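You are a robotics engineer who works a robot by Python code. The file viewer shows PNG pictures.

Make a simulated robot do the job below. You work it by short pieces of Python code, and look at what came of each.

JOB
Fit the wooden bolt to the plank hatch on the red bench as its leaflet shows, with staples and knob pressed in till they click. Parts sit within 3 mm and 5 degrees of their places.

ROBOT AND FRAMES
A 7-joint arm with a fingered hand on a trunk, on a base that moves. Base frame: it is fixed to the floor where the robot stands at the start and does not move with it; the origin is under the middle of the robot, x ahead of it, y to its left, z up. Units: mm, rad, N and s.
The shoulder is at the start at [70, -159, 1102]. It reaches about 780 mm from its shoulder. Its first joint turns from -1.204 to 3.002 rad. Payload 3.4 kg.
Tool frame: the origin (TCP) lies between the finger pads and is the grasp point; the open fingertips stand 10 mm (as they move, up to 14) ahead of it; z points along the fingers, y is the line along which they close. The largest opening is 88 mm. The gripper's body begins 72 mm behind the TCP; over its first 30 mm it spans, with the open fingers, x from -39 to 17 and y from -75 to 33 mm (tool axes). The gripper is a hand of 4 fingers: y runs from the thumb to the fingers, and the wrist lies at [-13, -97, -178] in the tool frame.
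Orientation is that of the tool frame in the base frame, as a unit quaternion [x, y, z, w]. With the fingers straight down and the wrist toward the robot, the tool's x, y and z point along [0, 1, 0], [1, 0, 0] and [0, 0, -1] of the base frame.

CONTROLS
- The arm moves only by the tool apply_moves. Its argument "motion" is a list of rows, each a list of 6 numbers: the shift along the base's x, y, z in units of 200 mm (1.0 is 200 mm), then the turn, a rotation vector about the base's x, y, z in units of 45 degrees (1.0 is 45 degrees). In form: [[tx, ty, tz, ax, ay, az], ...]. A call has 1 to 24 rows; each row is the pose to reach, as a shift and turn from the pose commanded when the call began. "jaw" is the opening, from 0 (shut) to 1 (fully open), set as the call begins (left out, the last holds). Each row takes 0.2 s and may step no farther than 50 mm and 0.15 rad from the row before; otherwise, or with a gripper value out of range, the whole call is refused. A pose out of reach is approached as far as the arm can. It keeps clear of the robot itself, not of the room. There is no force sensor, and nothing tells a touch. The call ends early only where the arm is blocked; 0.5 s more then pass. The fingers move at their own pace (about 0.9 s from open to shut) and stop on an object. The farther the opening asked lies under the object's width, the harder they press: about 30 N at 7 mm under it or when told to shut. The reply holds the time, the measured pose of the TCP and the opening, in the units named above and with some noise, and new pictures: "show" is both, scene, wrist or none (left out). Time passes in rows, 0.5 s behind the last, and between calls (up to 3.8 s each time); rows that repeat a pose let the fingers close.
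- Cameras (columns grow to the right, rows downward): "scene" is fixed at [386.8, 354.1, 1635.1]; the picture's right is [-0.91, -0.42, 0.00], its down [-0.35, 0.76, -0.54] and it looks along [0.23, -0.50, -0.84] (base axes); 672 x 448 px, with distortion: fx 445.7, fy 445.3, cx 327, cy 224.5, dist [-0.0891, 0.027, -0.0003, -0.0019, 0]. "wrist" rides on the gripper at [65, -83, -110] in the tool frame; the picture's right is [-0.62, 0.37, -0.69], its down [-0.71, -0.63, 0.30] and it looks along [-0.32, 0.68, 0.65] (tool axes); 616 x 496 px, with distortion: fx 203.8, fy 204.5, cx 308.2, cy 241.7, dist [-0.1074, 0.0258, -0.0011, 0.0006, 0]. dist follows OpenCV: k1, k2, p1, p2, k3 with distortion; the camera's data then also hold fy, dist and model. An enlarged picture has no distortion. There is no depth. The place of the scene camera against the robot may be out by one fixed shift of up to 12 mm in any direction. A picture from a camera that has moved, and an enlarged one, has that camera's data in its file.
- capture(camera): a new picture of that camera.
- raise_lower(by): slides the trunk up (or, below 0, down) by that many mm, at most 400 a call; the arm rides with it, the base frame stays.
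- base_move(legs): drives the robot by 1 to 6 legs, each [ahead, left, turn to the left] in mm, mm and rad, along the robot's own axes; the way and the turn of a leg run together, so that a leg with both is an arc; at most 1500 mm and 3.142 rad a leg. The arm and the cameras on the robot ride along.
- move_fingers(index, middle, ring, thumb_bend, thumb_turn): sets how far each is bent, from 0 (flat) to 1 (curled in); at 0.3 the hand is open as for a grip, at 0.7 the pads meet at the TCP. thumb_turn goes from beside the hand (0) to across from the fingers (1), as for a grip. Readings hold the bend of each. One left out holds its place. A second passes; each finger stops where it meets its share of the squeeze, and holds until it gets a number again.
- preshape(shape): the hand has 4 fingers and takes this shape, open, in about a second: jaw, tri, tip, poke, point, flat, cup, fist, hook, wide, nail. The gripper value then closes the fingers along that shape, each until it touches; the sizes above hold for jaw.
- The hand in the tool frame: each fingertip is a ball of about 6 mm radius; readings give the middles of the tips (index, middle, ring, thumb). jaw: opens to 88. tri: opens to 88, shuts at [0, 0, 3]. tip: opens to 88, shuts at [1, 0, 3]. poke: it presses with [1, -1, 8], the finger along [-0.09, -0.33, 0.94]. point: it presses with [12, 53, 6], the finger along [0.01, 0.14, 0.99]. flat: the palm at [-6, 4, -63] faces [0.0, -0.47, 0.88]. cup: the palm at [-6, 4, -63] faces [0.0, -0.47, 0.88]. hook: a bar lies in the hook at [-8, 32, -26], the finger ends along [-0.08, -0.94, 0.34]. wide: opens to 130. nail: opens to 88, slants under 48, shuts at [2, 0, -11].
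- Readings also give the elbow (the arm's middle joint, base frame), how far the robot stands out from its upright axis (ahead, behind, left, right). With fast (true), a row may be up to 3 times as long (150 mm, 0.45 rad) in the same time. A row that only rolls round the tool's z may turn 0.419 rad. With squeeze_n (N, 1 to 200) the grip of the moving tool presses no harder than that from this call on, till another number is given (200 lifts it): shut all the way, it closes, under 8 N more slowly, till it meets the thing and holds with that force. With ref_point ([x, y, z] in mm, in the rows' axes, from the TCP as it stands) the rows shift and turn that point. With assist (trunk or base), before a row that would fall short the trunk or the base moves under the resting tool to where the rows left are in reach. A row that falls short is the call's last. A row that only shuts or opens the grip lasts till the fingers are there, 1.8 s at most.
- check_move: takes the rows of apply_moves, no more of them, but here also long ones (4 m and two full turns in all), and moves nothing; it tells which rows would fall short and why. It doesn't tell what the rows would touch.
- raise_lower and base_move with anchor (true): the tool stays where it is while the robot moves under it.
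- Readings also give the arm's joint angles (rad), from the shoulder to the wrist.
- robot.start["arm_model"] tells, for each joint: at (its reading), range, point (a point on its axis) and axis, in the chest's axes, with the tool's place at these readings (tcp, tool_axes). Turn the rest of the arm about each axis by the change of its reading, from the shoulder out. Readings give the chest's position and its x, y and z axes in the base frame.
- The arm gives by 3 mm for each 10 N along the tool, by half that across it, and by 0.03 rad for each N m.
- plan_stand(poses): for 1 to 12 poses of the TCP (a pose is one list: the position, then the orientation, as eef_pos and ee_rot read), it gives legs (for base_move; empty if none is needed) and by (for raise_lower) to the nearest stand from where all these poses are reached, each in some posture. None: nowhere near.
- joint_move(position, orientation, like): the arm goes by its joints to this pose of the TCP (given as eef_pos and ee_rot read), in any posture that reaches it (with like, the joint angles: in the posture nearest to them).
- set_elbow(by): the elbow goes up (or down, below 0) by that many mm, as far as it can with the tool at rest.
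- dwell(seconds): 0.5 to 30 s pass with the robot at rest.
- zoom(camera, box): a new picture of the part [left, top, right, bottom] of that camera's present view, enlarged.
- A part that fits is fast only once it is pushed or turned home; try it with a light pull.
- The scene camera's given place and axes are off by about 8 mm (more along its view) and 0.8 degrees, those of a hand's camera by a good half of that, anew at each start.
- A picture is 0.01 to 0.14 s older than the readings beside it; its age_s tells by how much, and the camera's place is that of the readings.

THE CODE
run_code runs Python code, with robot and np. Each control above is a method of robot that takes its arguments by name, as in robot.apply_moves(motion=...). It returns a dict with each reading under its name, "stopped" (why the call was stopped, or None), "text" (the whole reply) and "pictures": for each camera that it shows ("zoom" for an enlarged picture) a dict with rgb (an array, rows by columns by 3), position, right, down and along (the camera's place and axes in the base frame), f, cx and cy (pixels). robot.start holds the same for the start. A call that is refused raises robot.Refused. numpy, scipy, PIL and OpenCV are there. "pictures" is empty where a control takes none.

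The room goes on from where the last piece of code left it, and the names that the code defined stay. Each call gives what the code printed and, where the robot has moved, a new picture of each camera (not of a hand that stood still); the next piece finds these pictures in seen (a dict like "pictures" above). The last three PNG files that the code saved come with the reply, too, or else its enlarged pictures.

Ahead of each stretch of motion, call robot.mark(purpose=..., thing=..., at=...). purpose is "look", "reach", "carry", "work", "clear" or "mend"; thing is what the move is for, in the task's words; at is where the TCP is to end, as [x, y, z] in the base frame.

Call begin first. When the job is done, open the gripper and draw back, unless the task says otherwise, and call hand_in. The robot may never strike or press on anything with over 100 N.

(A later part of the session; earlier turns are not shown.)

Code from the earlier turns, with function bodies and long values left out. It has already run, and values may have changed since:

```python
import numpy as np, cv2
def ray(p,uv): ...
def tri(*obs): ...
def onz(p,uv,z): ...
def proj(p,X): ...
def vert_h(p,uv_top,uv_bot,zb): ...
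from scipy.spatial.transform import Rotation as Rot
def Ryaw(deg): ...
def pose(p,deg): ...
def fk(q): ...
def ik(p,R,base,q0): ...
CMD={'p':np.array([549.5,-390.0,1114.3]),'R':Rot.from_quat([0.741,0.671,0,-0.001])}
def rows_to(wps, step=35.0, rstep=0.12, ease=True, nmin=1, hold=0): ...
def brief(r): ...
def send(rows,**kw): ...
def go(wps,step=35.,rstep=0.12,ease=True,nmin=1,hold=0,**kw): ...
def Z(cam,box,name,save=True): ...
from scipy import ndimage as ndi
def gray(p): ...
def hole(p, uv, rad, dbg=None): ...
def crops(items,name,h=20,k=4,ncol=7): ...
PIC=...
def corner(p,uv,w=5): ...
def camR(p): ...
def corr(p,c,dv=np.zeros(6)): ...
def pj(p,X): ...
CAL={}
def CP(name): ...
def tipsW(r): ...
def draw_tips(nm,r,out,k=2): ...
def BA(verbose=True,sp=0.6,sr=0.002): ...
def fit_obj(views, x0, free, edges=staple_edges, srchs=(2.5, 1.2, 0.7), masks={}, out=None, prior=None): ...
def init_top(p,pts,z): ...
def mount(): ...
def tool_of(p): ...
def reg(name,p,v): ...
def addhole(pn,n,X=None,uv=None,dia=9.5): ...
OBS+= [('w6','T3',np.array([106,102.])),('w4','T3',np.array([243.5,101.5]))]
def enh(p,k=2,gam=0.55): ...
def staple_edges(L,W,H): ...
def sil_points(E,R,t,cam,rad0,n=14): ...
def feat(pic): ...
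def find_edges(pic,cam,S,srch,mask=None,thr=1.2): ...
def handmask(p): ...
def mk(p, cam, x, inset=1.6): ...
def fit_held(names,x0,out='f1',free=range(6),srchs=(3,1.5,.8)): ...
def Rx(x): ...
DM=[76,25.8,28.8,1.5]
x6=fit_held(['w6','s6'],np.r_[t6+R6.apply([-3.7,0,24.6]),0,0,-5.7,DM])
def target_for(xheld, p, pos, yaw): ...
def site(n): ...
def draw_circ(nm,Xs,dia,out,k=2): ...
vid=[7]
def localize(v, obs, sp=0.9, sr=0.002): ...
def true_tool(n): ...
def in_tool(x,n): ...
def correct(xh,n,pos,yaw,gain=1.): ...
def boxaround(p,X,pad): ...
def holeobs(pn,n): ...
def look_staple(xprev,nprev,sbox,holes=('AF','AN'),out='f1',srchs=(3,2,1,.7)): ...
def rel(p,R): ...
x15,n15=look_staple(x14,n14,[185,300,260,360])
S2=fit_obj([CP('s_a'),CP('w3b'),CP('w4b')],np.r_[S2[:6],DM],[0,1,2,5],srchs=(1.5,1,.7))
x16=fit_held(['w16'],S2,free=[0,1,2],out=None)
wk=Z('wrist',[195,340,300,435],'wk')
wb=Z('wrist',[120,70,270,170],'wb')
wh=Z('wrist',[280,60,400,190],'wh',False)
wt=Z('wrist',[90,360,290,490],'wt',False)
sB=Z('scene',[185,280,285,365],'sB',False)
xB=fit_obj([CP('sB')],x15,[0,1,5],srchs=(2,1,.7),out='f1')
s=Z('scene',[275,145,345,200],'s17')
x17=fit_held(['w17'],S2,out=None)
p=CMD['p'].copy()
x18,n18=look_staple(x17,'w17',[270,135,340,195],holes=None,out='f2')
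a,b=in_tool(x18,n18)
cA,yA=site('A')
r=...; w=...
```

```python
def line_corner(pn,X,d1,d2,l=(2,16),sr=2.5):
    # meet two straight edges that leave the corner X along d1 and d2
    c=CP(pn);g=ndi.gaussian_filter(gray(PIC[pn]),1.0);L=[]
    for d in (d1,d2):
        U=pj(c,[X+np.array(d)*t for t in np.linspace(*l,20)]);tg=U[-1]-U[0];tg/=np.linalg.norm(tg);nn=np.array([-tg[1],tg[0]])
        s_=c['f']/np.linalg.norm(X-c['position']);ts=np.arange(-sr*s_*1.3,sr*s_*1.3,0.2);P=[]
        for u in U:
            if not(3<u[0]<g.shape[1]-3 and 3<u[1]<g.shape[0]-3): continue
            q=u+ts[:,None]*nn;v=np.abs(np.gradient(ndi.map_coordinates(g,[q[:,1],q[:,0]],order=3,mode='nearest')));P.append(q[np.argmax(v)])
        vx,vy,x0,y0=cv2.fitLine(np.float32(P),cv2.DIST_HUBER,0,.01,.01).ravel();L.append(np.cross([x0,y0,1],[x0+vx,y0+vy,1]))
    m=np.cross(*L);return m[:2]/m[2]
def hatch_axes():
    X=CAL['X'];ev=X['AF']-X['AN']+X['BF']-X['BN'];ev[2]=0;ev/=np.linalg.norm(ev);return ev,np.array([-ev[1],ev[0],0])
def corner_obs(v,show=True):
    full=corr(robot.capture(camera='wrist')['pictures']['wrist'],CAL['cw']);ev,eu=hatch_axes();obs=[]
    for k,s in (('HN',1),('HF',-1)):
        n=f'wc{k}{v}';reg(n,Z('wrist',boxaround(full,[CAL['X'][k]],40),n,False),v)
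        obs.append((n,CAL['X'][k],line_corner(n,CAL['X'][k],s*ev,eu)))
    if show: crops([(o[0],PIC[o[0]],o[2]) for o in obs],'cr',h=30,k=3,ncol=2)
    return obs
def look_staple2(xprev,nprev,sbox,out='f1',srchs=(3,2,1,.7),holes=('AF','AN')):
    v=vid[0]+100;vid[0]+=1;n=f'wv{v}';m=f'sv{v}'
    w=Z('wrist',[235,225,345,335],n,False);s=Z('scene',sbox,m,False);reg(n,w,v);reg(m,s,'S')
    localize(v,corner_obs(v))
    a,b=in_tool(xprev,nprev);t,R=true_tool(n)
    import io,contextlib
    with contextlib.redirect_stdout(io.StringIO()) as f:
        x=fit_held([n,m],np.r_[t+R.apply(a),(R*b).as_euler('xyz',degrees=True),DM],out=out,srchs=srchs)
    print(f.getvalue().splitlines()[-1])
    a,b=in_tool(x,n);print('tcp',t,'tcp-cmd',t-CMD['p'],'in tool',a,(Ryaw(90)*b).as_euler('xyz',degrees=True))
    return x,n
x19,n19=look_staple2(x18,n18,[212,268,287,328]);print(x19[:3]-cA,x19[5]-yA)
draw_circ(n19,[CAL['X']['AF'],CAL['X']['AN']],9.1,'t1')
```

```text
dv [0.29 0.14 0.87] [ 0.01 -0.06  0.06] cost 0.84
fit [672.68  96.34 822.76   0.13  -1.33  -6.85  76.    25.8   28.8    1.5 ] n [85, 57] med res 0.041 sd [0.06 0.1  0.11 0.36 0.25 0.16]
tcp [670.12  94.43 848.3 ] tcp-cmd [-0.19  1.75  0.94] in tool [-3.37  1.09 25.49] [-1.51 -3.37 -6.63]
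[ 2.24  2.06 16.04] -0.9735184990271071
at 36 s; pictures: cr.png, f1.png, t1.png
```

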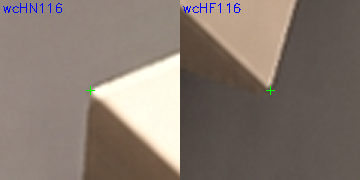

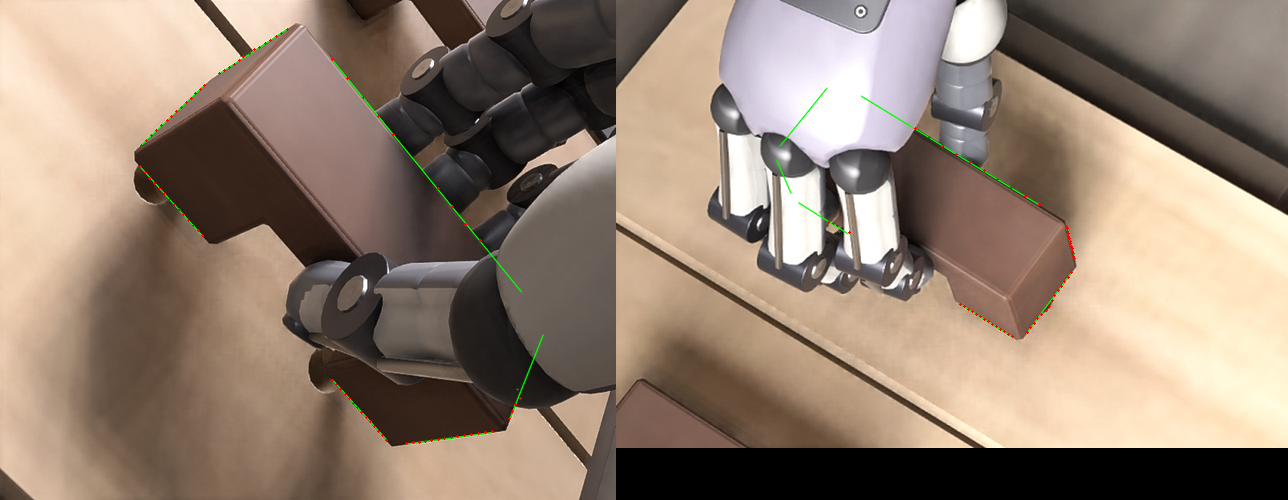

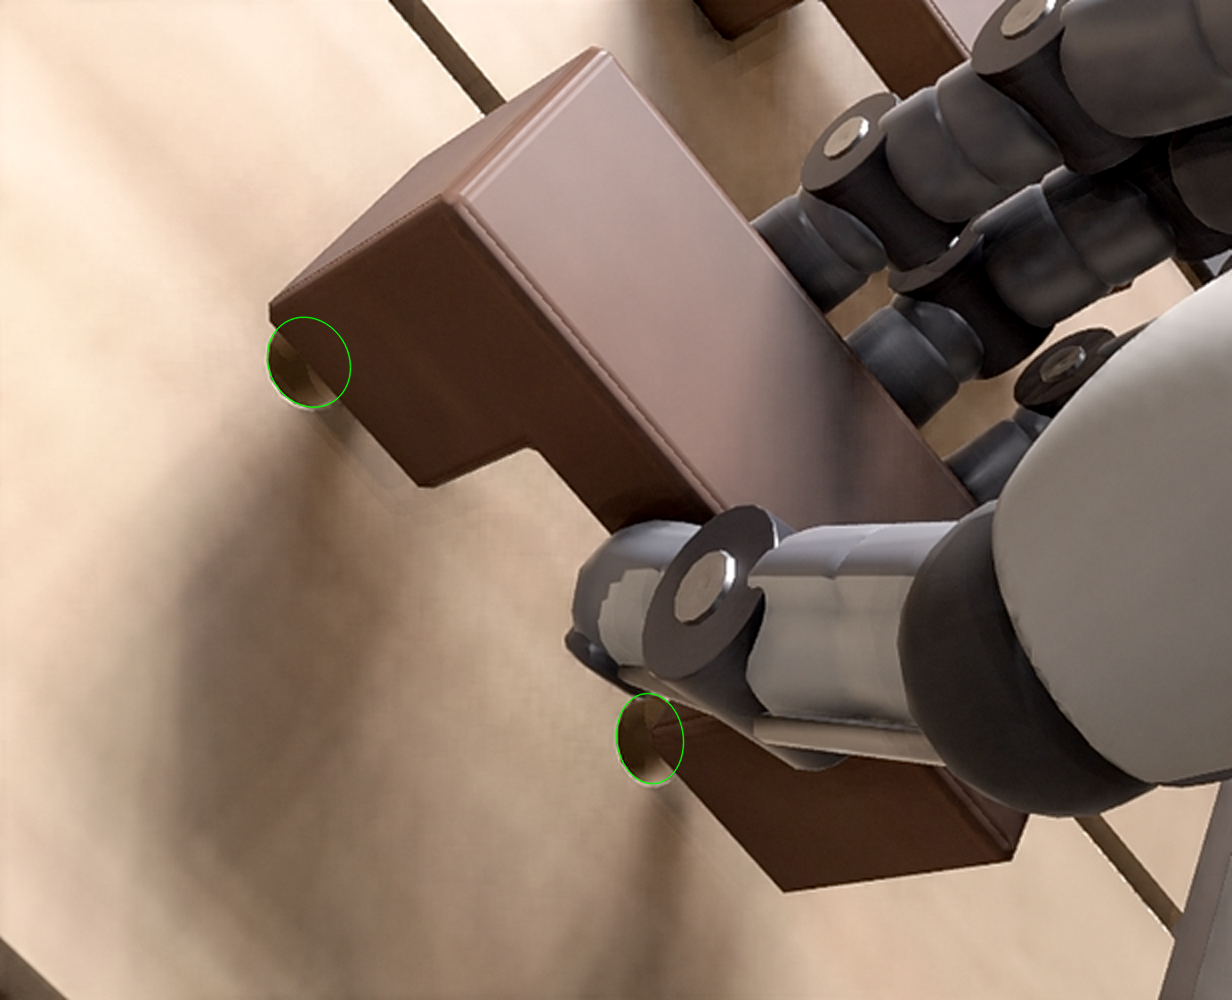

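```python
tp,tR=correct(x19,n19,cA+[0,0,12.8],yA);print(tp-CMD['p'])
robot.mark(purpose='carry',thing='second staple',at=list(tp))
r=send([rel(tp+[0,0,z],tR) for z in (2,0)],show='none')
x20,n20=look_staple2(x19,n19,[212,268,287,328]);print(x20[:3]-cA,x20[5]-yA)
```

```text
[-1.61 -2.11 -3.18]
t 37.0 stopped None pos [668.6, 93.0, 845.5] cmd [668.7   90.58 844.18] rot err deg [ 0.11 -0.08 -0.01] open 20.4
 q [2.005, 0.009, 0.6, 1.401, 0.229, -0.637, -1.587] elbow [504.5, -153.7, 1197.5] chest [190.4, 23.8, 1102.9] tips [[5.8, 19.7, 5.0], [-9.5, 17.0, 3.9], [-23.5, 15.3, 0.2], [0.8, -15.6, 3.9]]
dv [ 0.41 -0.75  0.17] [-0.03 -0.05  0.04] cost 0.66
fit [669.78  93.07 819.75   0.06   0.15  -5.93  76.    25.8   28.8    1.5 ] n [85, 57] med res 0.048 sd [0.06 0.1  0.12 0.37 0.26 0.17]
tcp [667.94  91.2  845.28] tcp-cmd [-0.76  0.62  1.1 ] in tool [-3.35  1.07 25.42] [-1.28 -3.35 -6.69]
[-0.65 -1.21 13.03] -0.06016788144702456
at 37 s; pictures: scene, wrist, cr.png, f1.png
```

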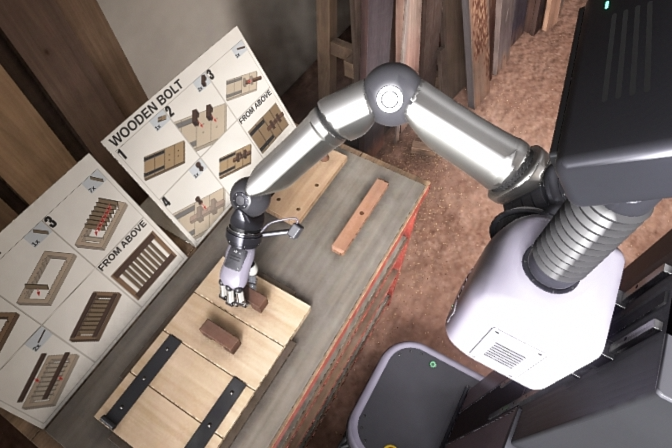

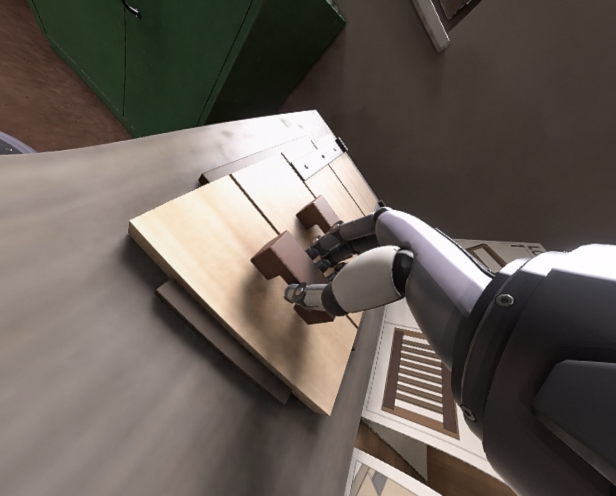

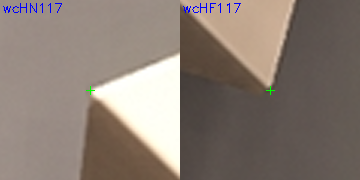

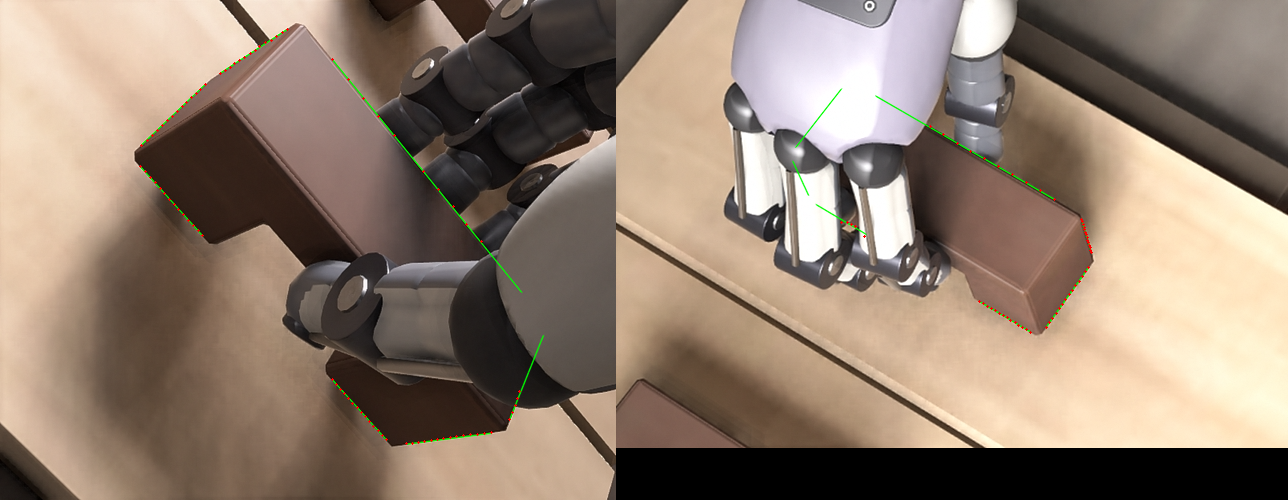

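```python
tp=CMD['p']+[0.55,1.0,0];tR=CMD['R']
robot.mark(purpose='work',thing='second staple',at=list(tp-[0,0,9]))
r=send([rel(tp-[0,0,z],tR) for z in (0,1,3,6,9)],show='none')
x21,n21=look_staple2(x20,n20,[212,268,287,328]);print(x21[:3]-cA,x21[5]-yA)
```

```text
t 38.4 stopped None pos [669.5, 95.0, 837.3] cmd [669.25  91.58 835.18] rot err deg [-0.12  0.03 -0.01] open 20.4
 q [1.981, 0.0, 0.6, 1.384, 0.227, -0.63, -1.59] elbow [508.6, -149.6, 1191.0] chest [190.4, 23.8, 1102.9] tips [[5.8, 19.7, 5.0], [-9.5, 17.0, 3.9], [-23.5, 15.3, 0.2], [0.8, -15.6, 3.9]]
dv [ 0.31 -0.35 -0.73] [-0.02 -0.02  0.06] cost 0.67
fit [670.26  94.69 811.43  -0.27   0.24  -5.92  76.    25.8   28.8    1.5 ] n [84, 59] med res 0.045 sd [0.06 0.1  0.12 0.36 0.27 0.17]
tcp [668.46  92.94 836.99] tcp-cmd [-0.79  1.36  1.81] in tool [-3.34  0.95 25.44] [-1.61 -3.34 -6.61]
[-0.18  0.41  4.71] -0.04648056635069686
at 38 s; pictures: scene, wrist, cr.png, f1.png
```

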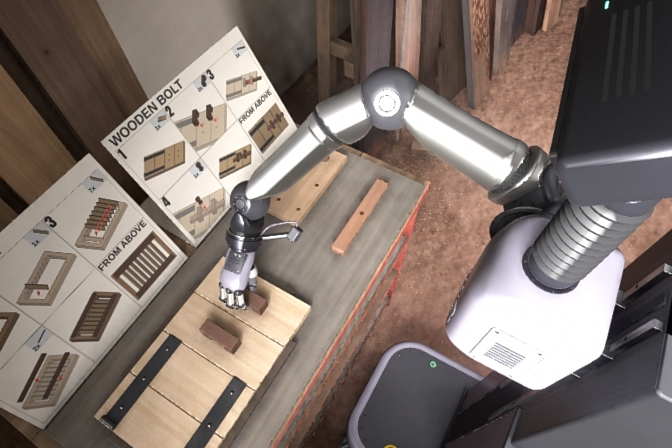

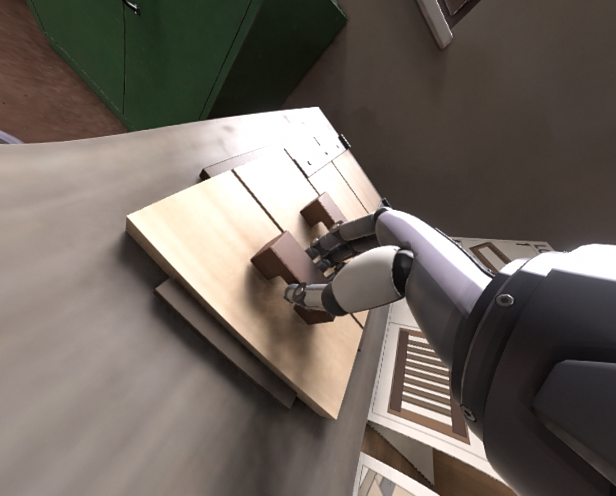

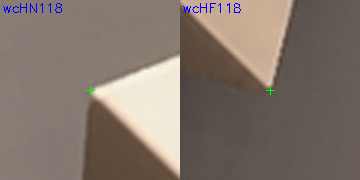

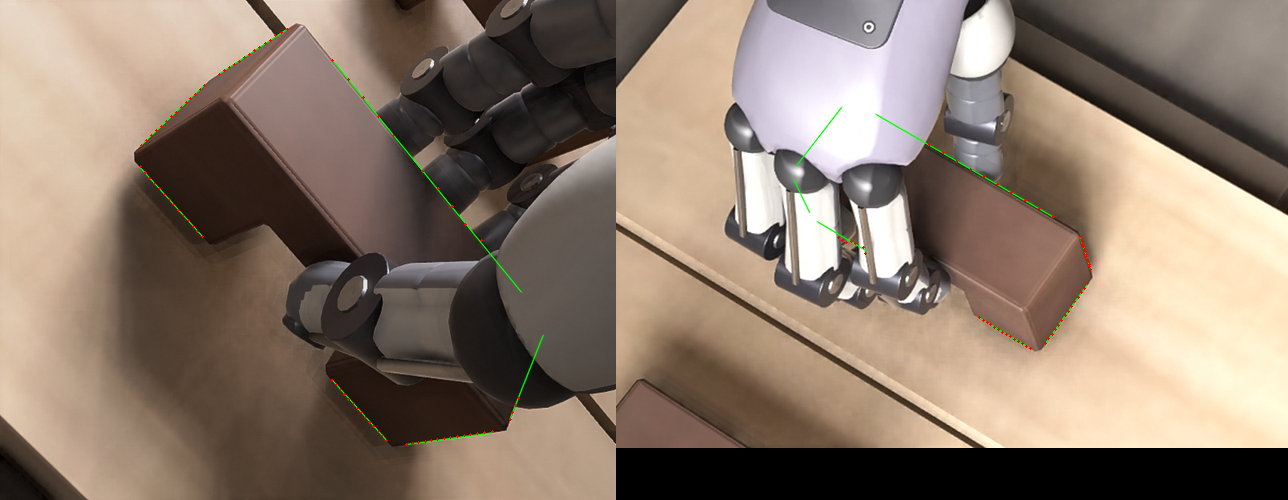

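```python
robot.mark(purpose='work',thing='second staple',at=list(CMD['p']-[0,0,13]))
r=send([[0,-0.3/200,-z/200,0,0,0] for z in (1,2.5,4.5,7,10,13)],jaw=0.0,squeeze_n=30,show='none')
x22,n22=look_staple2(x21,n21,[212,268,287,328]);print(x22[:3]-cA,x22[5]-yA)
```

```text
t 40.1 stopped None pos [669.1, 93.2, 832.4] cmd [669.25  91.28 822.18] rot err deg [ 0.1  -0.42 -0.36] open 13.8
 q [1.962, -0.002, 0.6, 1.37, 0.223, -0.621, -1.595] elbow [511.1, -152.0, 1189.1] chest [187.8, 23.5, 1102.0] tips [[10.0, 17.3, 2.4], [-8.5, 15.5, 3.2], [-23.5, 15.3, 0.2], [3.0, -14.8, 3.6]]
dv [-0.23 -0.74  0.09] [-0.03 -0.01  0.05] cost 0.51
fit [670.62  94.25 807.94   0.27  -0.05  -4.97  76.    25.8   28.8    1.5 ] n [85, 58] med res 0.046 sd [0.06 0.1  0.11 0.37 0.25 0.15]
tcp [670.13  92.83 831.65] tcp-cmd [0.89 1.55 9.48] in tool [-1.76  0.65 23.69] [-1.29 -3.26 -5.32]
[ 0.18 -0.03  1.22] 0.9017727070206281
at 40 s; pictures: scene, wrist, cr.png, f1.png
```

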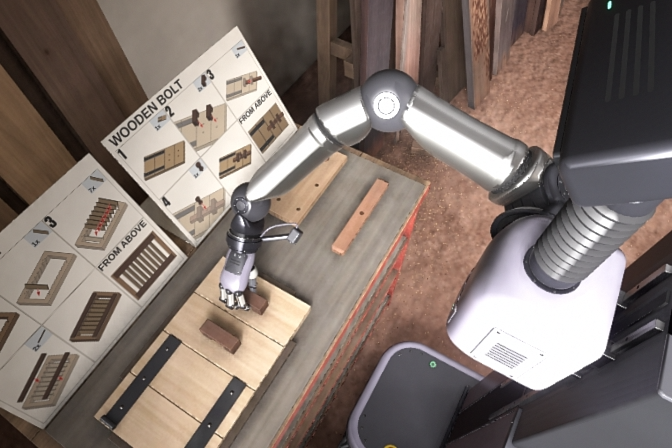

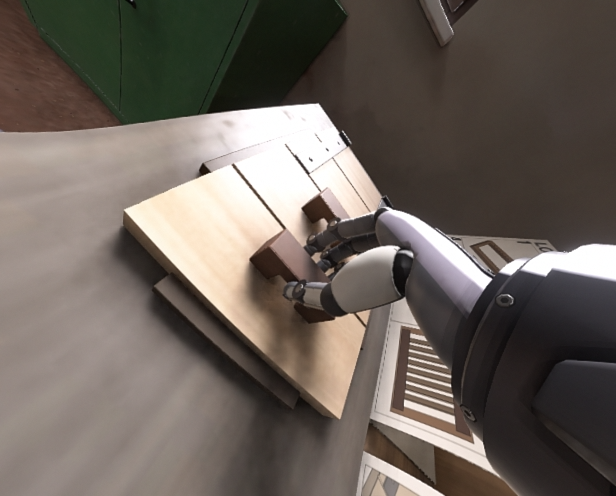

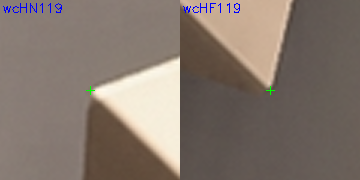

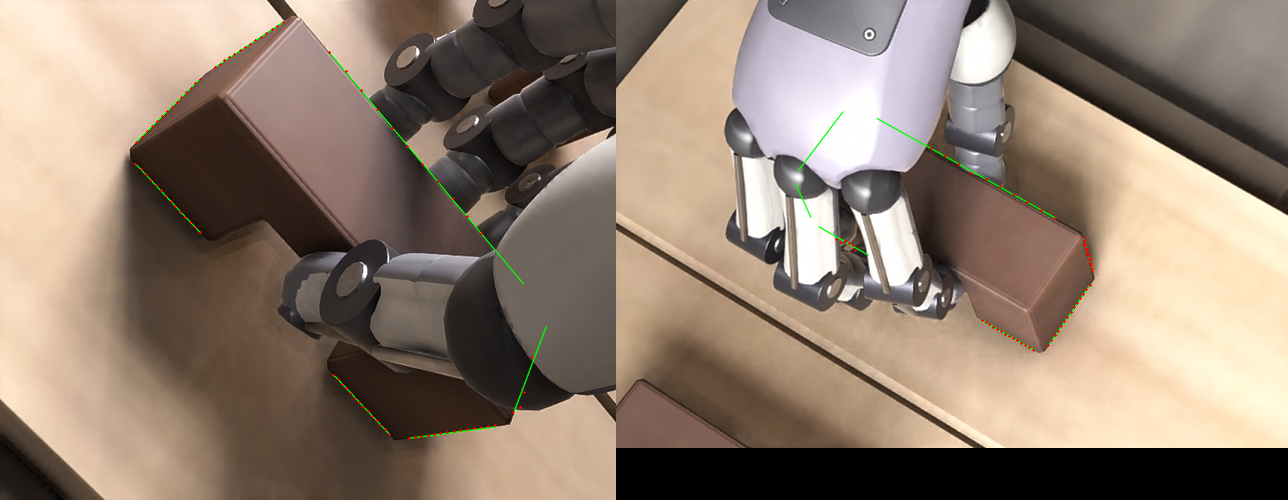

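```python
robot.mark(purpose='work',thing='second staple',at=list(CMD['p']+[0,0,13]))
r=send([[0,0,z/200,0,0,0] for z in (5,9,11.5,13)],show='none')
x23,n23=look_staple2(x22,n22,[212,268,287,328]);print(x23[:3]-cA,x23[5]-yA)
sh=Z('scene',[255,275,330,345],'sh',False);reg('sh',sh,'S');ev,eu=hatch_axes()
print('HN in scene',onz(CP('sh'),line_corner('sh',CAL['X']['HN'],ev,eu),806.72),CAL['X']['HN'])
```

```text
t 41.4 stopped None pos [669.0, 93.2, 834.3] cmd [669.25  91.28 835.18] rot err deg [-0.12 -0.08 -0.01] open 13.2
 q [1.976, 0.002, 0.6, 1.388, 0.22, -0.623, -1.59] elbow [511.0, -152.1, 1190.6] chest [190.5, 24.3, 1101.5] tips [[4.2, 17.1, 2.6], [-8.6, 16.4, 3.5], [-22.9, 15.0, 0.8], [2.1, -15.1, 3.0]]
dv [ 0.42 -0.59 -0.66] [-0.03 -0.04  0.09] cost 1.04
fit [670.59  94.28 807.95   0.4    0.06  -4.92  76.    25.8   28.8    1.5 ] n [84, 56] med res 0.051 sd [0.06 0.1  0.12 0.38 0.26 0.16]
tcp [669.    92.38 833.23] tcp-cmd [-0.25  1.11 -1.94] in tool [-3.12  1.17 25.18] [-0.86 -3.49 -5.57]
[ 0.16 -0.    1.23] 0.9539330273676994
HN in scene [555.37  50.97 806.72] [555.6   50.89 806.72]
at 41 s; pictures: scene, wrist, cr.png, f1.png
```

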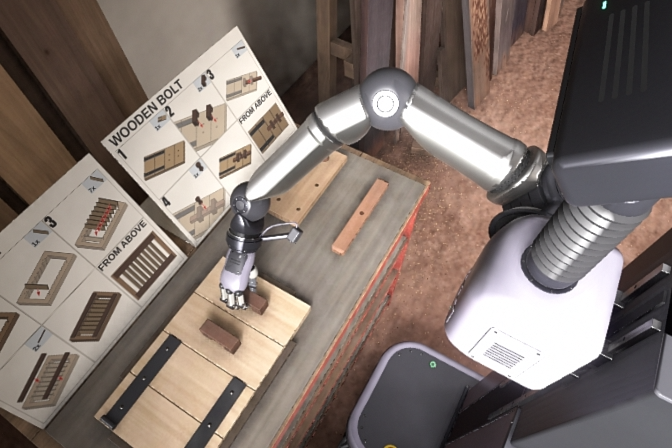

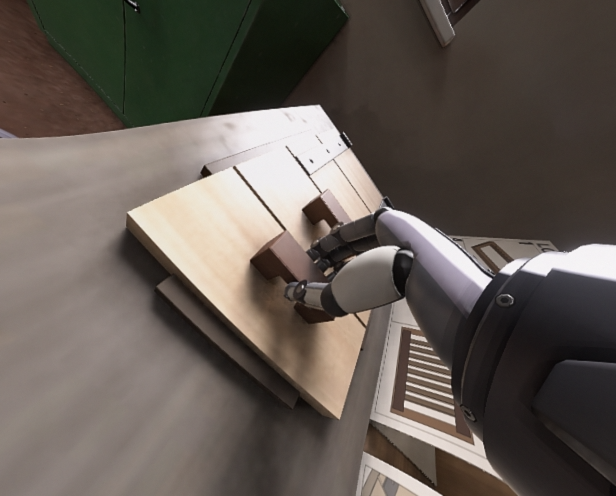

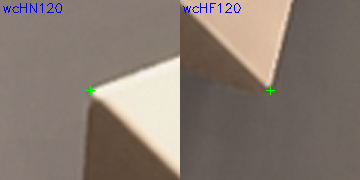

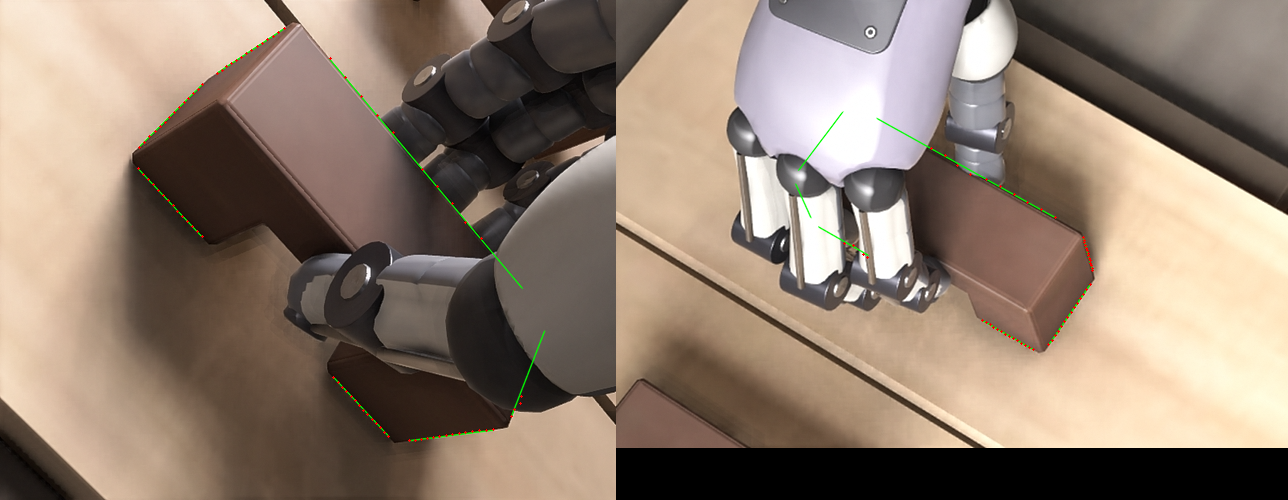

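```python
def bolt_edges(L,W,H):
    # bolt frame: y along the bar, x across, z up, origin = middle of the underside
    ex,ey,ez=np.eye(3);E=[];l,w=L/2-4,W/2
    for s in (1,-1):
        for y0,y1 in ((-l,-l/3),(-l/3,l/3),(l/3,l)):
            E.append(((s*w,y0,H),(s*w,y1,H),s*ex,ez,1));E.append(((s*w,y0,0),(s*w,y1,0),s*ex,-ez,1))
    return E
bh=CAL['X']['bh']
xb0=fit_obj([CP('s_b'),CP('w1'),CP('w3d'),CP('w6d'),CP('w2')],[bh[0],bh[1],786.7,0,0,-5.95,225,30,16,0.7],[0,2,5,7,8],edges=bolt_edges,srchs=(2,1.2,.8))
xb1=fit_obj([CP('s_b'),CP('w1'),CP('w6d')],xb0,[0,2,5,7,8],edges=bolt_edges,srchs=(1.2,.8),out='f1')
# tunnel from the held-staple picture
c=CP('w6');x6n=fit_held(['w6','s6'],x6,out=None,srchs=(1,.7))
def on_face(c,x,uv,ysign=-1):
    R=Rx(x).as_matrix();o,d=ray(c,uv);o=R.T@(o-x[:3]);d=R.T@d;return o+d*(ysign*x[7]/2-o[1])/d[1]
print(on_face(c,x6n,(465/2,517/2)),on_face(c,x6n,(366/2,540/2)),on_face(c,x6n,(520/2,575/2)),on_face(c,x6n,(568/2,748/2)))
rs=Z('scene',[325,228,365,260],'t1');reg('s_e',rs,'S');
```

```text
fit [ 550.78 -200.44  787.97    0.      0.     -5.77  225.     30.8    15.52    0.7 ] n [84, 84, 51, 46, 63] med res 0.094 sd [0.03 0.2  0.03 0.13 0.37]
fit [ 550.69 -200.44  787.89    0.      0.     -5.78  225.     30.64   16.02    0.7 ] n [84, 84, 46] med res 0.076 sd [0.05 0.29 0.03 0.2  0.54]
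fit [ 712.01 -152.5   852.08    0.12    0.64   -8.37   76.     25.8    28.8     1.5 ] n [82, 52] med res 0.032 sd [0.06 0.11 0.11 0.44 0.23 0.13]
fit [ 712.01 -152.5   852.08    0.11    0.63   -8.38   76.     25.8    28.8     1.5 ] n [82, 52] med res 0.033 sd [0.06 0.11 0.11 0.43 0.23 0.13]
[-16.09 -12.9   16.45] [-16.62 -12.9    0.01] [ -7.73 -12.9   16.57] [ 17.2  -12.9    0.11]
at 41 s; pictures: f1.png, t1.png
```

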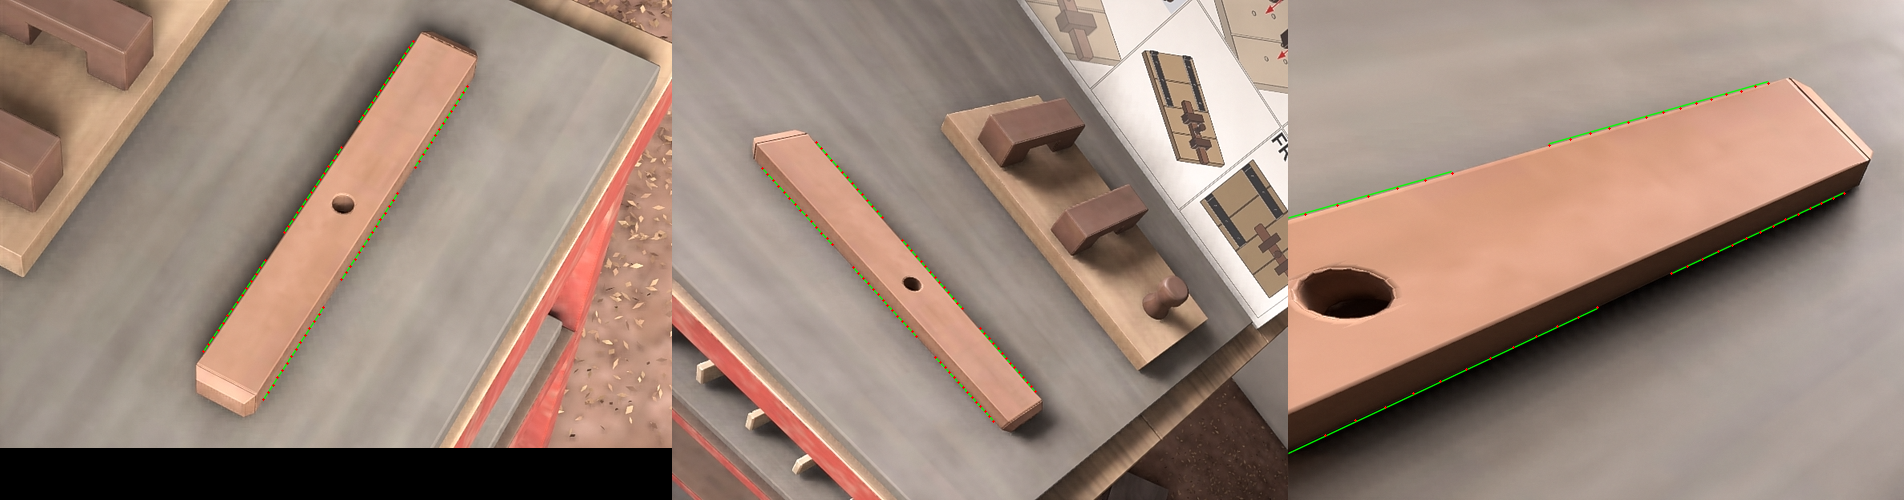

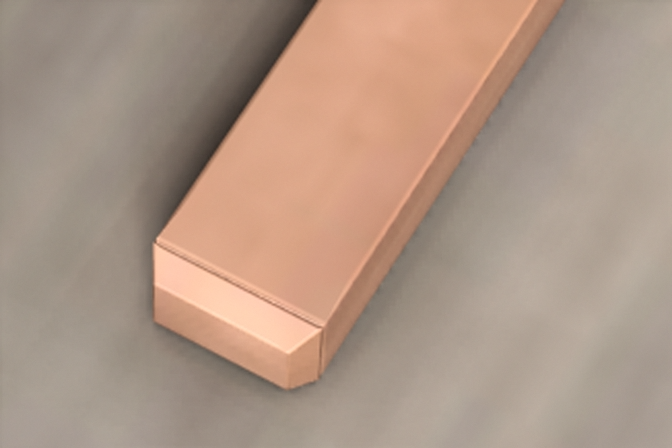

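```python
ub=Rot.from_euler('z',-5.78,degrees=True).apply([0,1,0]);Rg=Ryaw(-5.78)
g=np.r_[(bh-76*ub)[:2],799.5];print(g)
p=CMD['p'].copy();R0=CMD['R']
rv=(Rg*R0.inv()).as_rotvec();print(np.degrees(rv))
def Rf(f): return Rot.from_rotvec(f*rv)*R0
wps=[(p+[0,0,34],R0),(np.r_[p[:2]+(g-p)[:2]*0.12,884],Rf(0.12)),(np.r_[p[:2]+(g-p)[:2]*0.88,860],Rf(0.92)),(g+[0,0,32],Rg)]
rows=rows_to(wps,step=42,rstep=0.135,ease=False)+[rel(g+[0,0,z],Rg) for z in (18,7,0)];print(len(rows))
print(robot.check_move(motion=rows)['text'])
```

```text
[ 542.8  -276.05  799.5 ]
[ -4.24  -1.04 -96.44]
17
every row is in reach
fingertips at the last pose, as now bent (base frame): [[559.0, -273.0, 798.0], [557.0, -285.0, 797.0], [555.0, -299.0, 800.0], [527.0, -271.0, 798.0]]
at 41 s; pictures: scene, wrist
```

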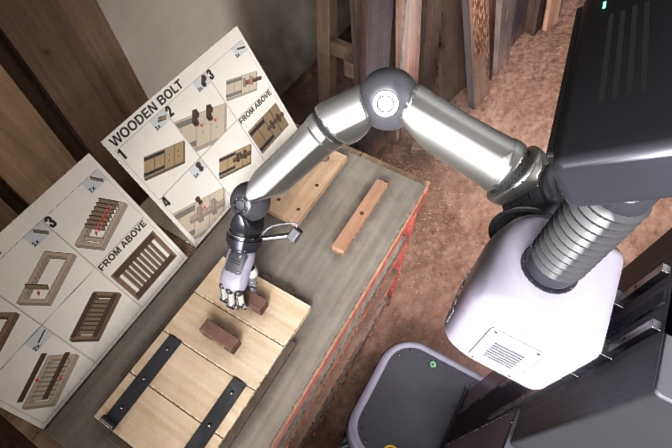

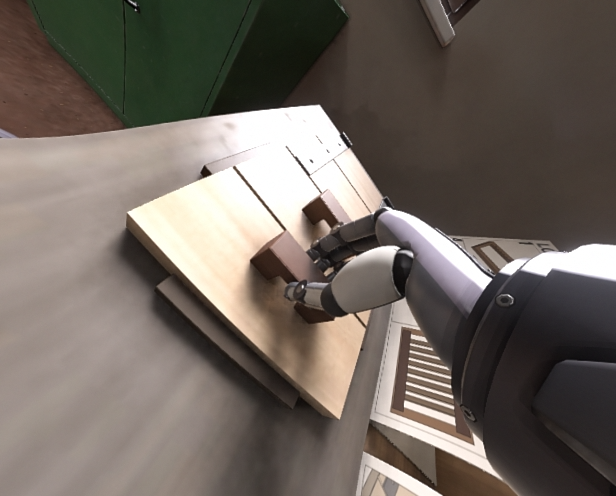

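```python
robot.mark(purpose='clear',thing='second staple',at=list(p+[0,0,34]))
r=send([[0,0,z/200,0,0,0] for z in (-2.5,-2.5,6,20,34)],jaw=0.58,show='none')
robot.mark(purpose='reach',thing='bolt',at=list(g+[0,0,4]))
rows=rows_to(wps[1:],step=42,rstep=0.135,ease=False)+[rel(g+[0,0,z],Rg) for z in (19,9,4)]
r=send(rows,squeeze_n=20,show='both')
w=Z('wrist',[215,190,375,350],'w24');reg('w24',w,40);s=Z('scene',[325,165,415,260],'s24');reg('s24',s,'S')
```

```text
t 43.0 stopped None pos [665.7, 94.7, 868.8] cmd [669.25  91.28 869.18] rot err deg [-0.   -0.08 -0.01] open 52.7
 q [2.065, 0.014, 0.614, 1.431, 0.223, -0.656, -1.545] elbow [501.5, -151.1, 1212.0] chest [189.8, 23.8, 1102.9] tips [[4.5, 32.2, 3.7], [-8.5, 31.5, 3.1], [-23.5, 32.1, 0.3], [0.8, -32.0, 3.3]]
t 47.3 stopped None pos [538.5, -274.8, 803.4] cmd [ 542.8  -276.05  803.5 ] rot err deg [0.09 0.08 0.1 ] open 52.7
 q [2.697, 1.056, -0.288, 2.365, 0.251, 0.578, -1.286] elbow [300.0, -398.1, 1207.0] chest [187.8, 22.5, 1102.0] tips [[4.5, 32.2, 3.7], [-8.5, 31.5, 3.1], [-23.5, 32.1, 0.3], [0.8, -32.0, 3.3]]
at 47 s; pictures: scene, wrist, w24.png, s24.png
```

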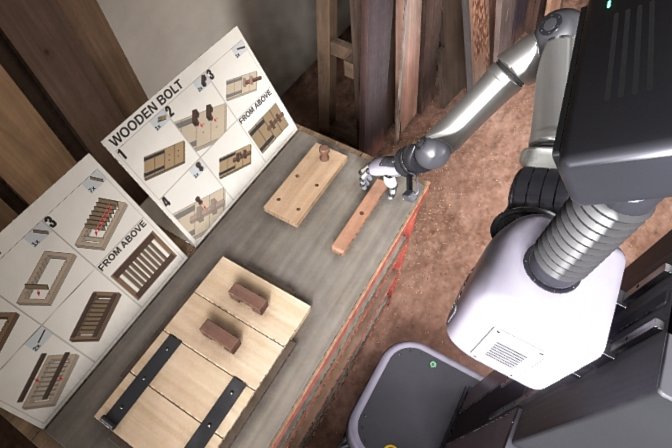

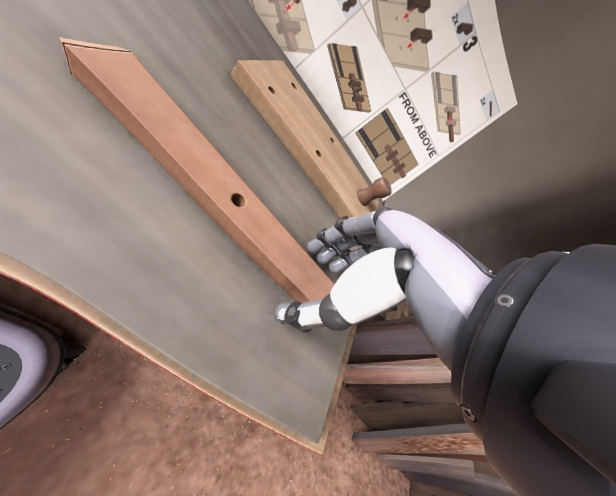

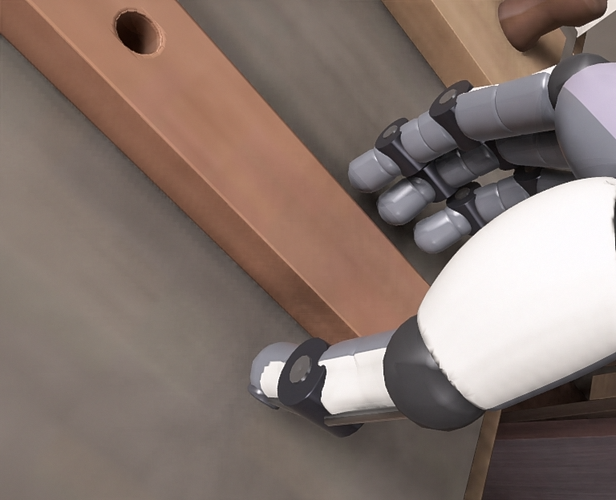

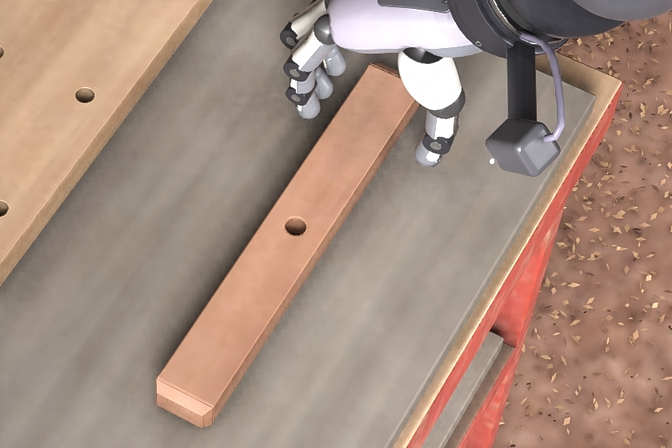

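```python
wbo=Z('wrist',[50,25,330,310],'wbo',False);reg('wbo',wbo,40)
wtip=Z('wrist',[50,25,160,115],'wtip');reg('wtip',wtip,40)
wks=Z('wrist',[340,165,405,220],'wks');reg('wks',wks,40)
wtr=Z('wrist',[225,50,350,175],'wtr',False);reg('wtr',wtr,40)
sAB=Z('scene',[185,270,285,365],'sAB',False);reg('sAB',sAB,'S')
localize(40,[holeobs('wtr','P1N'),holeobs('wtr','P1F'),holeobs('w24','bh')])
xb2=fit_obj([CP('s24'),CP('wbo'),CP('w24'),CP('w6d')],xb1,[0,2,5,7,8],edges=bolt_edges,srchs=(1.2,.8),masks={0:lambda k,j,u:u[1]<130,1:lambda k,j,u:u[1]>440,2:lambda k,j,u:u[1]>325 or u[0]>415},out='f1')
t,R=true_tool('w24');print(t,t-CMD['p'],R.inv().apply(xb2[:3]-t))
xA=fit_obj([CP('sAB')],x23,[0,1,5],srchs=(1.5,.7));xB=fit_obj([CP('sAB')],xB,[0,1,5],srchs=(1.5,.7))
```

```text
dv [ 2.89 -2.41  3.74] [0.7  1.7  0.29] cost 695.25
fit [ 550.78 -200.44  788.7     0.      0.     -5.89  225.     30.69   15.25    0.7 ] n [71, 73, 39, 46] med res 0.123 sd [0.06 0.33 0.04 0.29 0.5 ]
[ 541.29 -274.14  803.07] [-1.51  1.91 -0.43] [74.11  3.1  15.06]
fit [670.7   94.01 807.95   0.4    0.06  -5.14  76.    25.8   28.8    1.5 ] n [98] med res 0.041 sd [0.07 0.05 0.09]
fit [679.81 183.61 808.14  -0.16   0.1   -6.74  76.    25.8   28.8    1.5 ] n [98] med res 0.086 sd [0.09 0.06 0.1 ]
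at 47 s; pictures: wtip.png, wks.png
```

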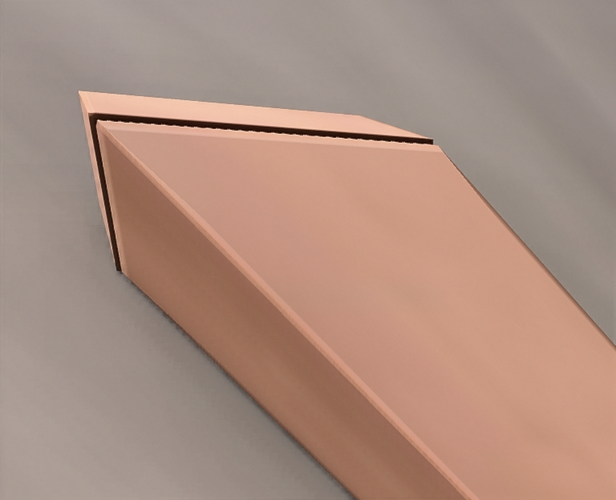

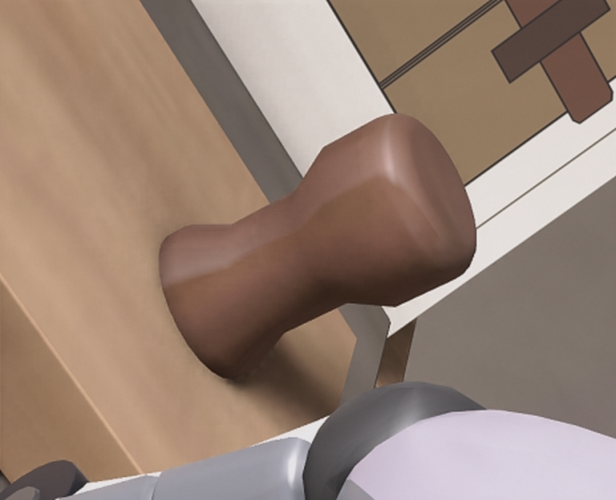

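```python
CAL['dv'][40]=np.zeros(6)
ob=[holeobs('wtr','P1N'),holeobs('wtr','P1F'),holeobs('w24','bh')]
for n,X,uv in ob: print(n,X,onz(CP(n),uv,X[2]))
crops([(o[0],PIC[o[0]],o[2]) for o in ob],'cr',h=40,k=3,ncol=3)
st=Z('scene',[258,135,358,230],'st',False);reg('st',st,'S')
print(addhole('st','P1N'),addhole('st','P1F'),addhole('s24','bh'));del OBS[-3:]
```

```text
wtr [ 684.65 -148.9   804.54] [ 685.77 -148.22  804.54]
wtr [ 738.4  -154.43  804.54] [ 753.69 -153.26  804.54]
w24 [ 550.45 -200.44  803.21] [ 550.7  -199.71  803.21]
(array([ 684.73, -148.96]), array([9.3, 9.5])) (array([ 738.47, -154.43]), array([9.3, 9.7])) (array([ 550.47, -200.26]), array([10. , 10.2]))
at 47 s; pictures: cr.png
```

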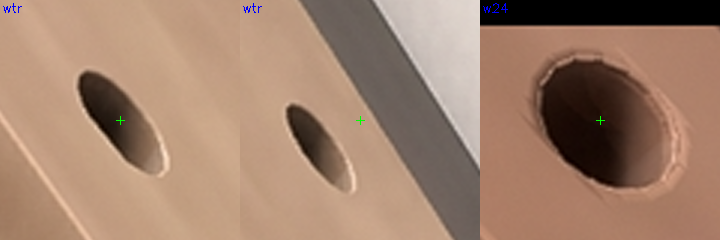

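```python
ob=[(o[0],o[1],o[2]+d) for o,d in zip(ob,[(1,1.3),(-13,9.3),(3,0.7)])]
localize(40,ob)
MB={0:lambda k,j,u:u[1]<130,1:lambda k,j,u:u[1]>440,2:lambda k,j,u:u[1]>325 or u[0]>415}
xb2=fit_obj([CP('s24'),CP('wbo'),CP('w24'),CP('w6d')],xb1,[0,2,5,7,8],edges=bolt_edges,srchs=(1.5,1.,.7),masks=MB,out='f1')
t,R=true_tool('w24');print(t,t-CMD['p'],R.inv().apply(xb2[:3]-t))
```

```text
dv [-0.48 -0.11  0.05] [-0.01  0.07 -0.03] cost 1.15
fit [ 550.69 -200.44  788.01    0.      0.     -5.81  225.     30.88   15.13    0.7 ] n [71, 73, 40, 46] med res 0.067 sd [0.04 0.17 0.03 0.14 0.26]
[ 540.68 -273.65  802.39] [-2.12  2.41 -1.11] [73.83  2.8  14.42]
at 47 s; pictures: none, as the robot has not moved
```

```python
tp=CMD['p']+R.apply([-2.3,2.5,0])+[0,0,-2.8]
robot.mark(purpose='reach',thing='bolt',at=list(tp))
r=send([rel(tp,CMD['R'])],jaw=0.44,show='none')
r=robot.move_fingers(index=0.66,middle=0.63,ring=0.615,thumb_bend=0.65,thumb_turn=1.0);brief(r);print(r['bend'])
w=Z('wrist',[215,190,375,350],'w25');reg('w25',w,41);s=Z('scene',[350,165,410,210],'s25');reg('s25',s,'S')
```

```text
t 48.0 stopped None pos [543.0, -275.7, 800.8] cmd [ 545.06 -278.59  800.69] rot err deg [0.08 0.08 0.19] open 37.4
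 q [2.677, 1.063, -0.272, 2.349, 0.251, 0.572, -1.29] elbow [302.4, -394.4, 1207.0] chest [187.8, 22.5, 1102.0] tips [[4.5, 24.0, 3.5], [-8.6, 25.5, 2.9], [-22.7, 26.0, 0.5], [0.3, -24.7, 2.1]]
t 49.1 stopped None pos [544.1, -276.2, 801.4] cmd [ 545.06 -278.59  800.69] rot err deg [0.09 0.08 0.27] open 23.2
 q [2.683, 1.059, -0.278, 2.347, 0.251, 0.564, -1.29] elbow [301.0, -394.3, 1209.2] chest [187.5, 22.8, 1102.0] tips [[5.2, 18.7, 5.4], [-10.2, 17.9, 5.7], [-23.6, 16.4, 0.3], [-0.2, -19.7, 4.7]]
[0.57, 0.58, 0.61, 0.67, 1.0]
at 49 s; pictures: scene, wrist, w25.png, s25.png
```

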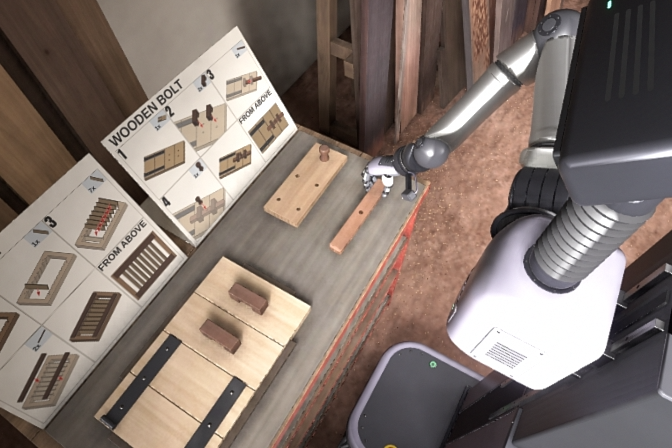

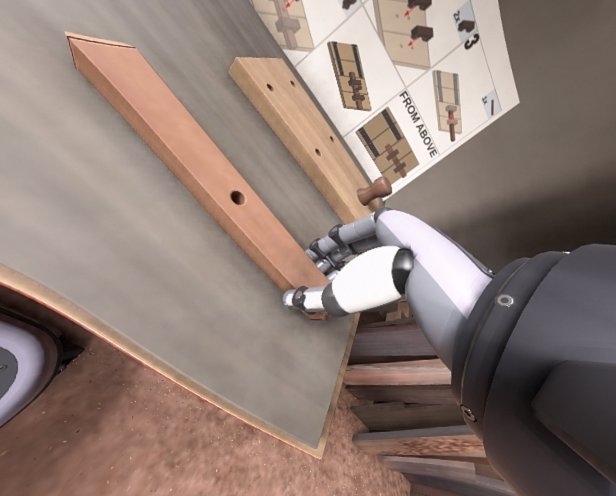

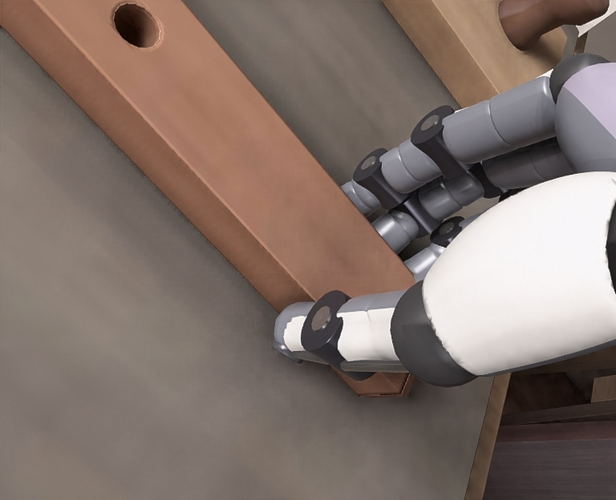

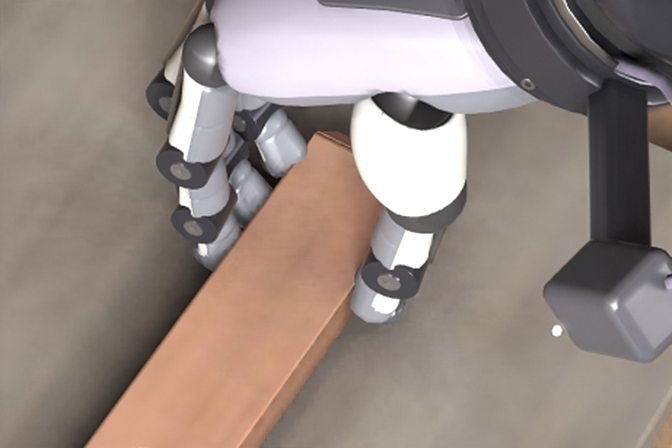

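```python
p=CMD['p'].copy()
robot.mark(purpose='carry',thing='bolt',at=list(p+[0,0,45]))
r=send([[0,0,z/200,0,0,0] for z in (4,11,21,33,45)],show='both')
w=Z('wrist',[40,15,340,330],'w26');reg('w26',w,42);s=Z('scene',[315,150,415,260],'s26');reg('s26',s,'S')
```

```text
t 50.6 stopped None pos [543.1, -278.0, 846.2] cmd [ 545.06 -278.59  845.69] rot err deg [0.01 0.16 0.1 ] open 23.7
 q [2.878, 0.901, -0.372, 2.414, 0.368, 0.475, -1.276] elbow [288.7, -373.7, 1252.3] chest [190.4, 22.0, 1103.3] tips [[4.9, 19.2, 4.7], [-10.4, 17.5, 5.1], [-24.0, 15.5, -0.5], [-1.2, -19.4, 5.2]]
at 51 s; pictures: scene, wrist, w26.png, s26.png
```

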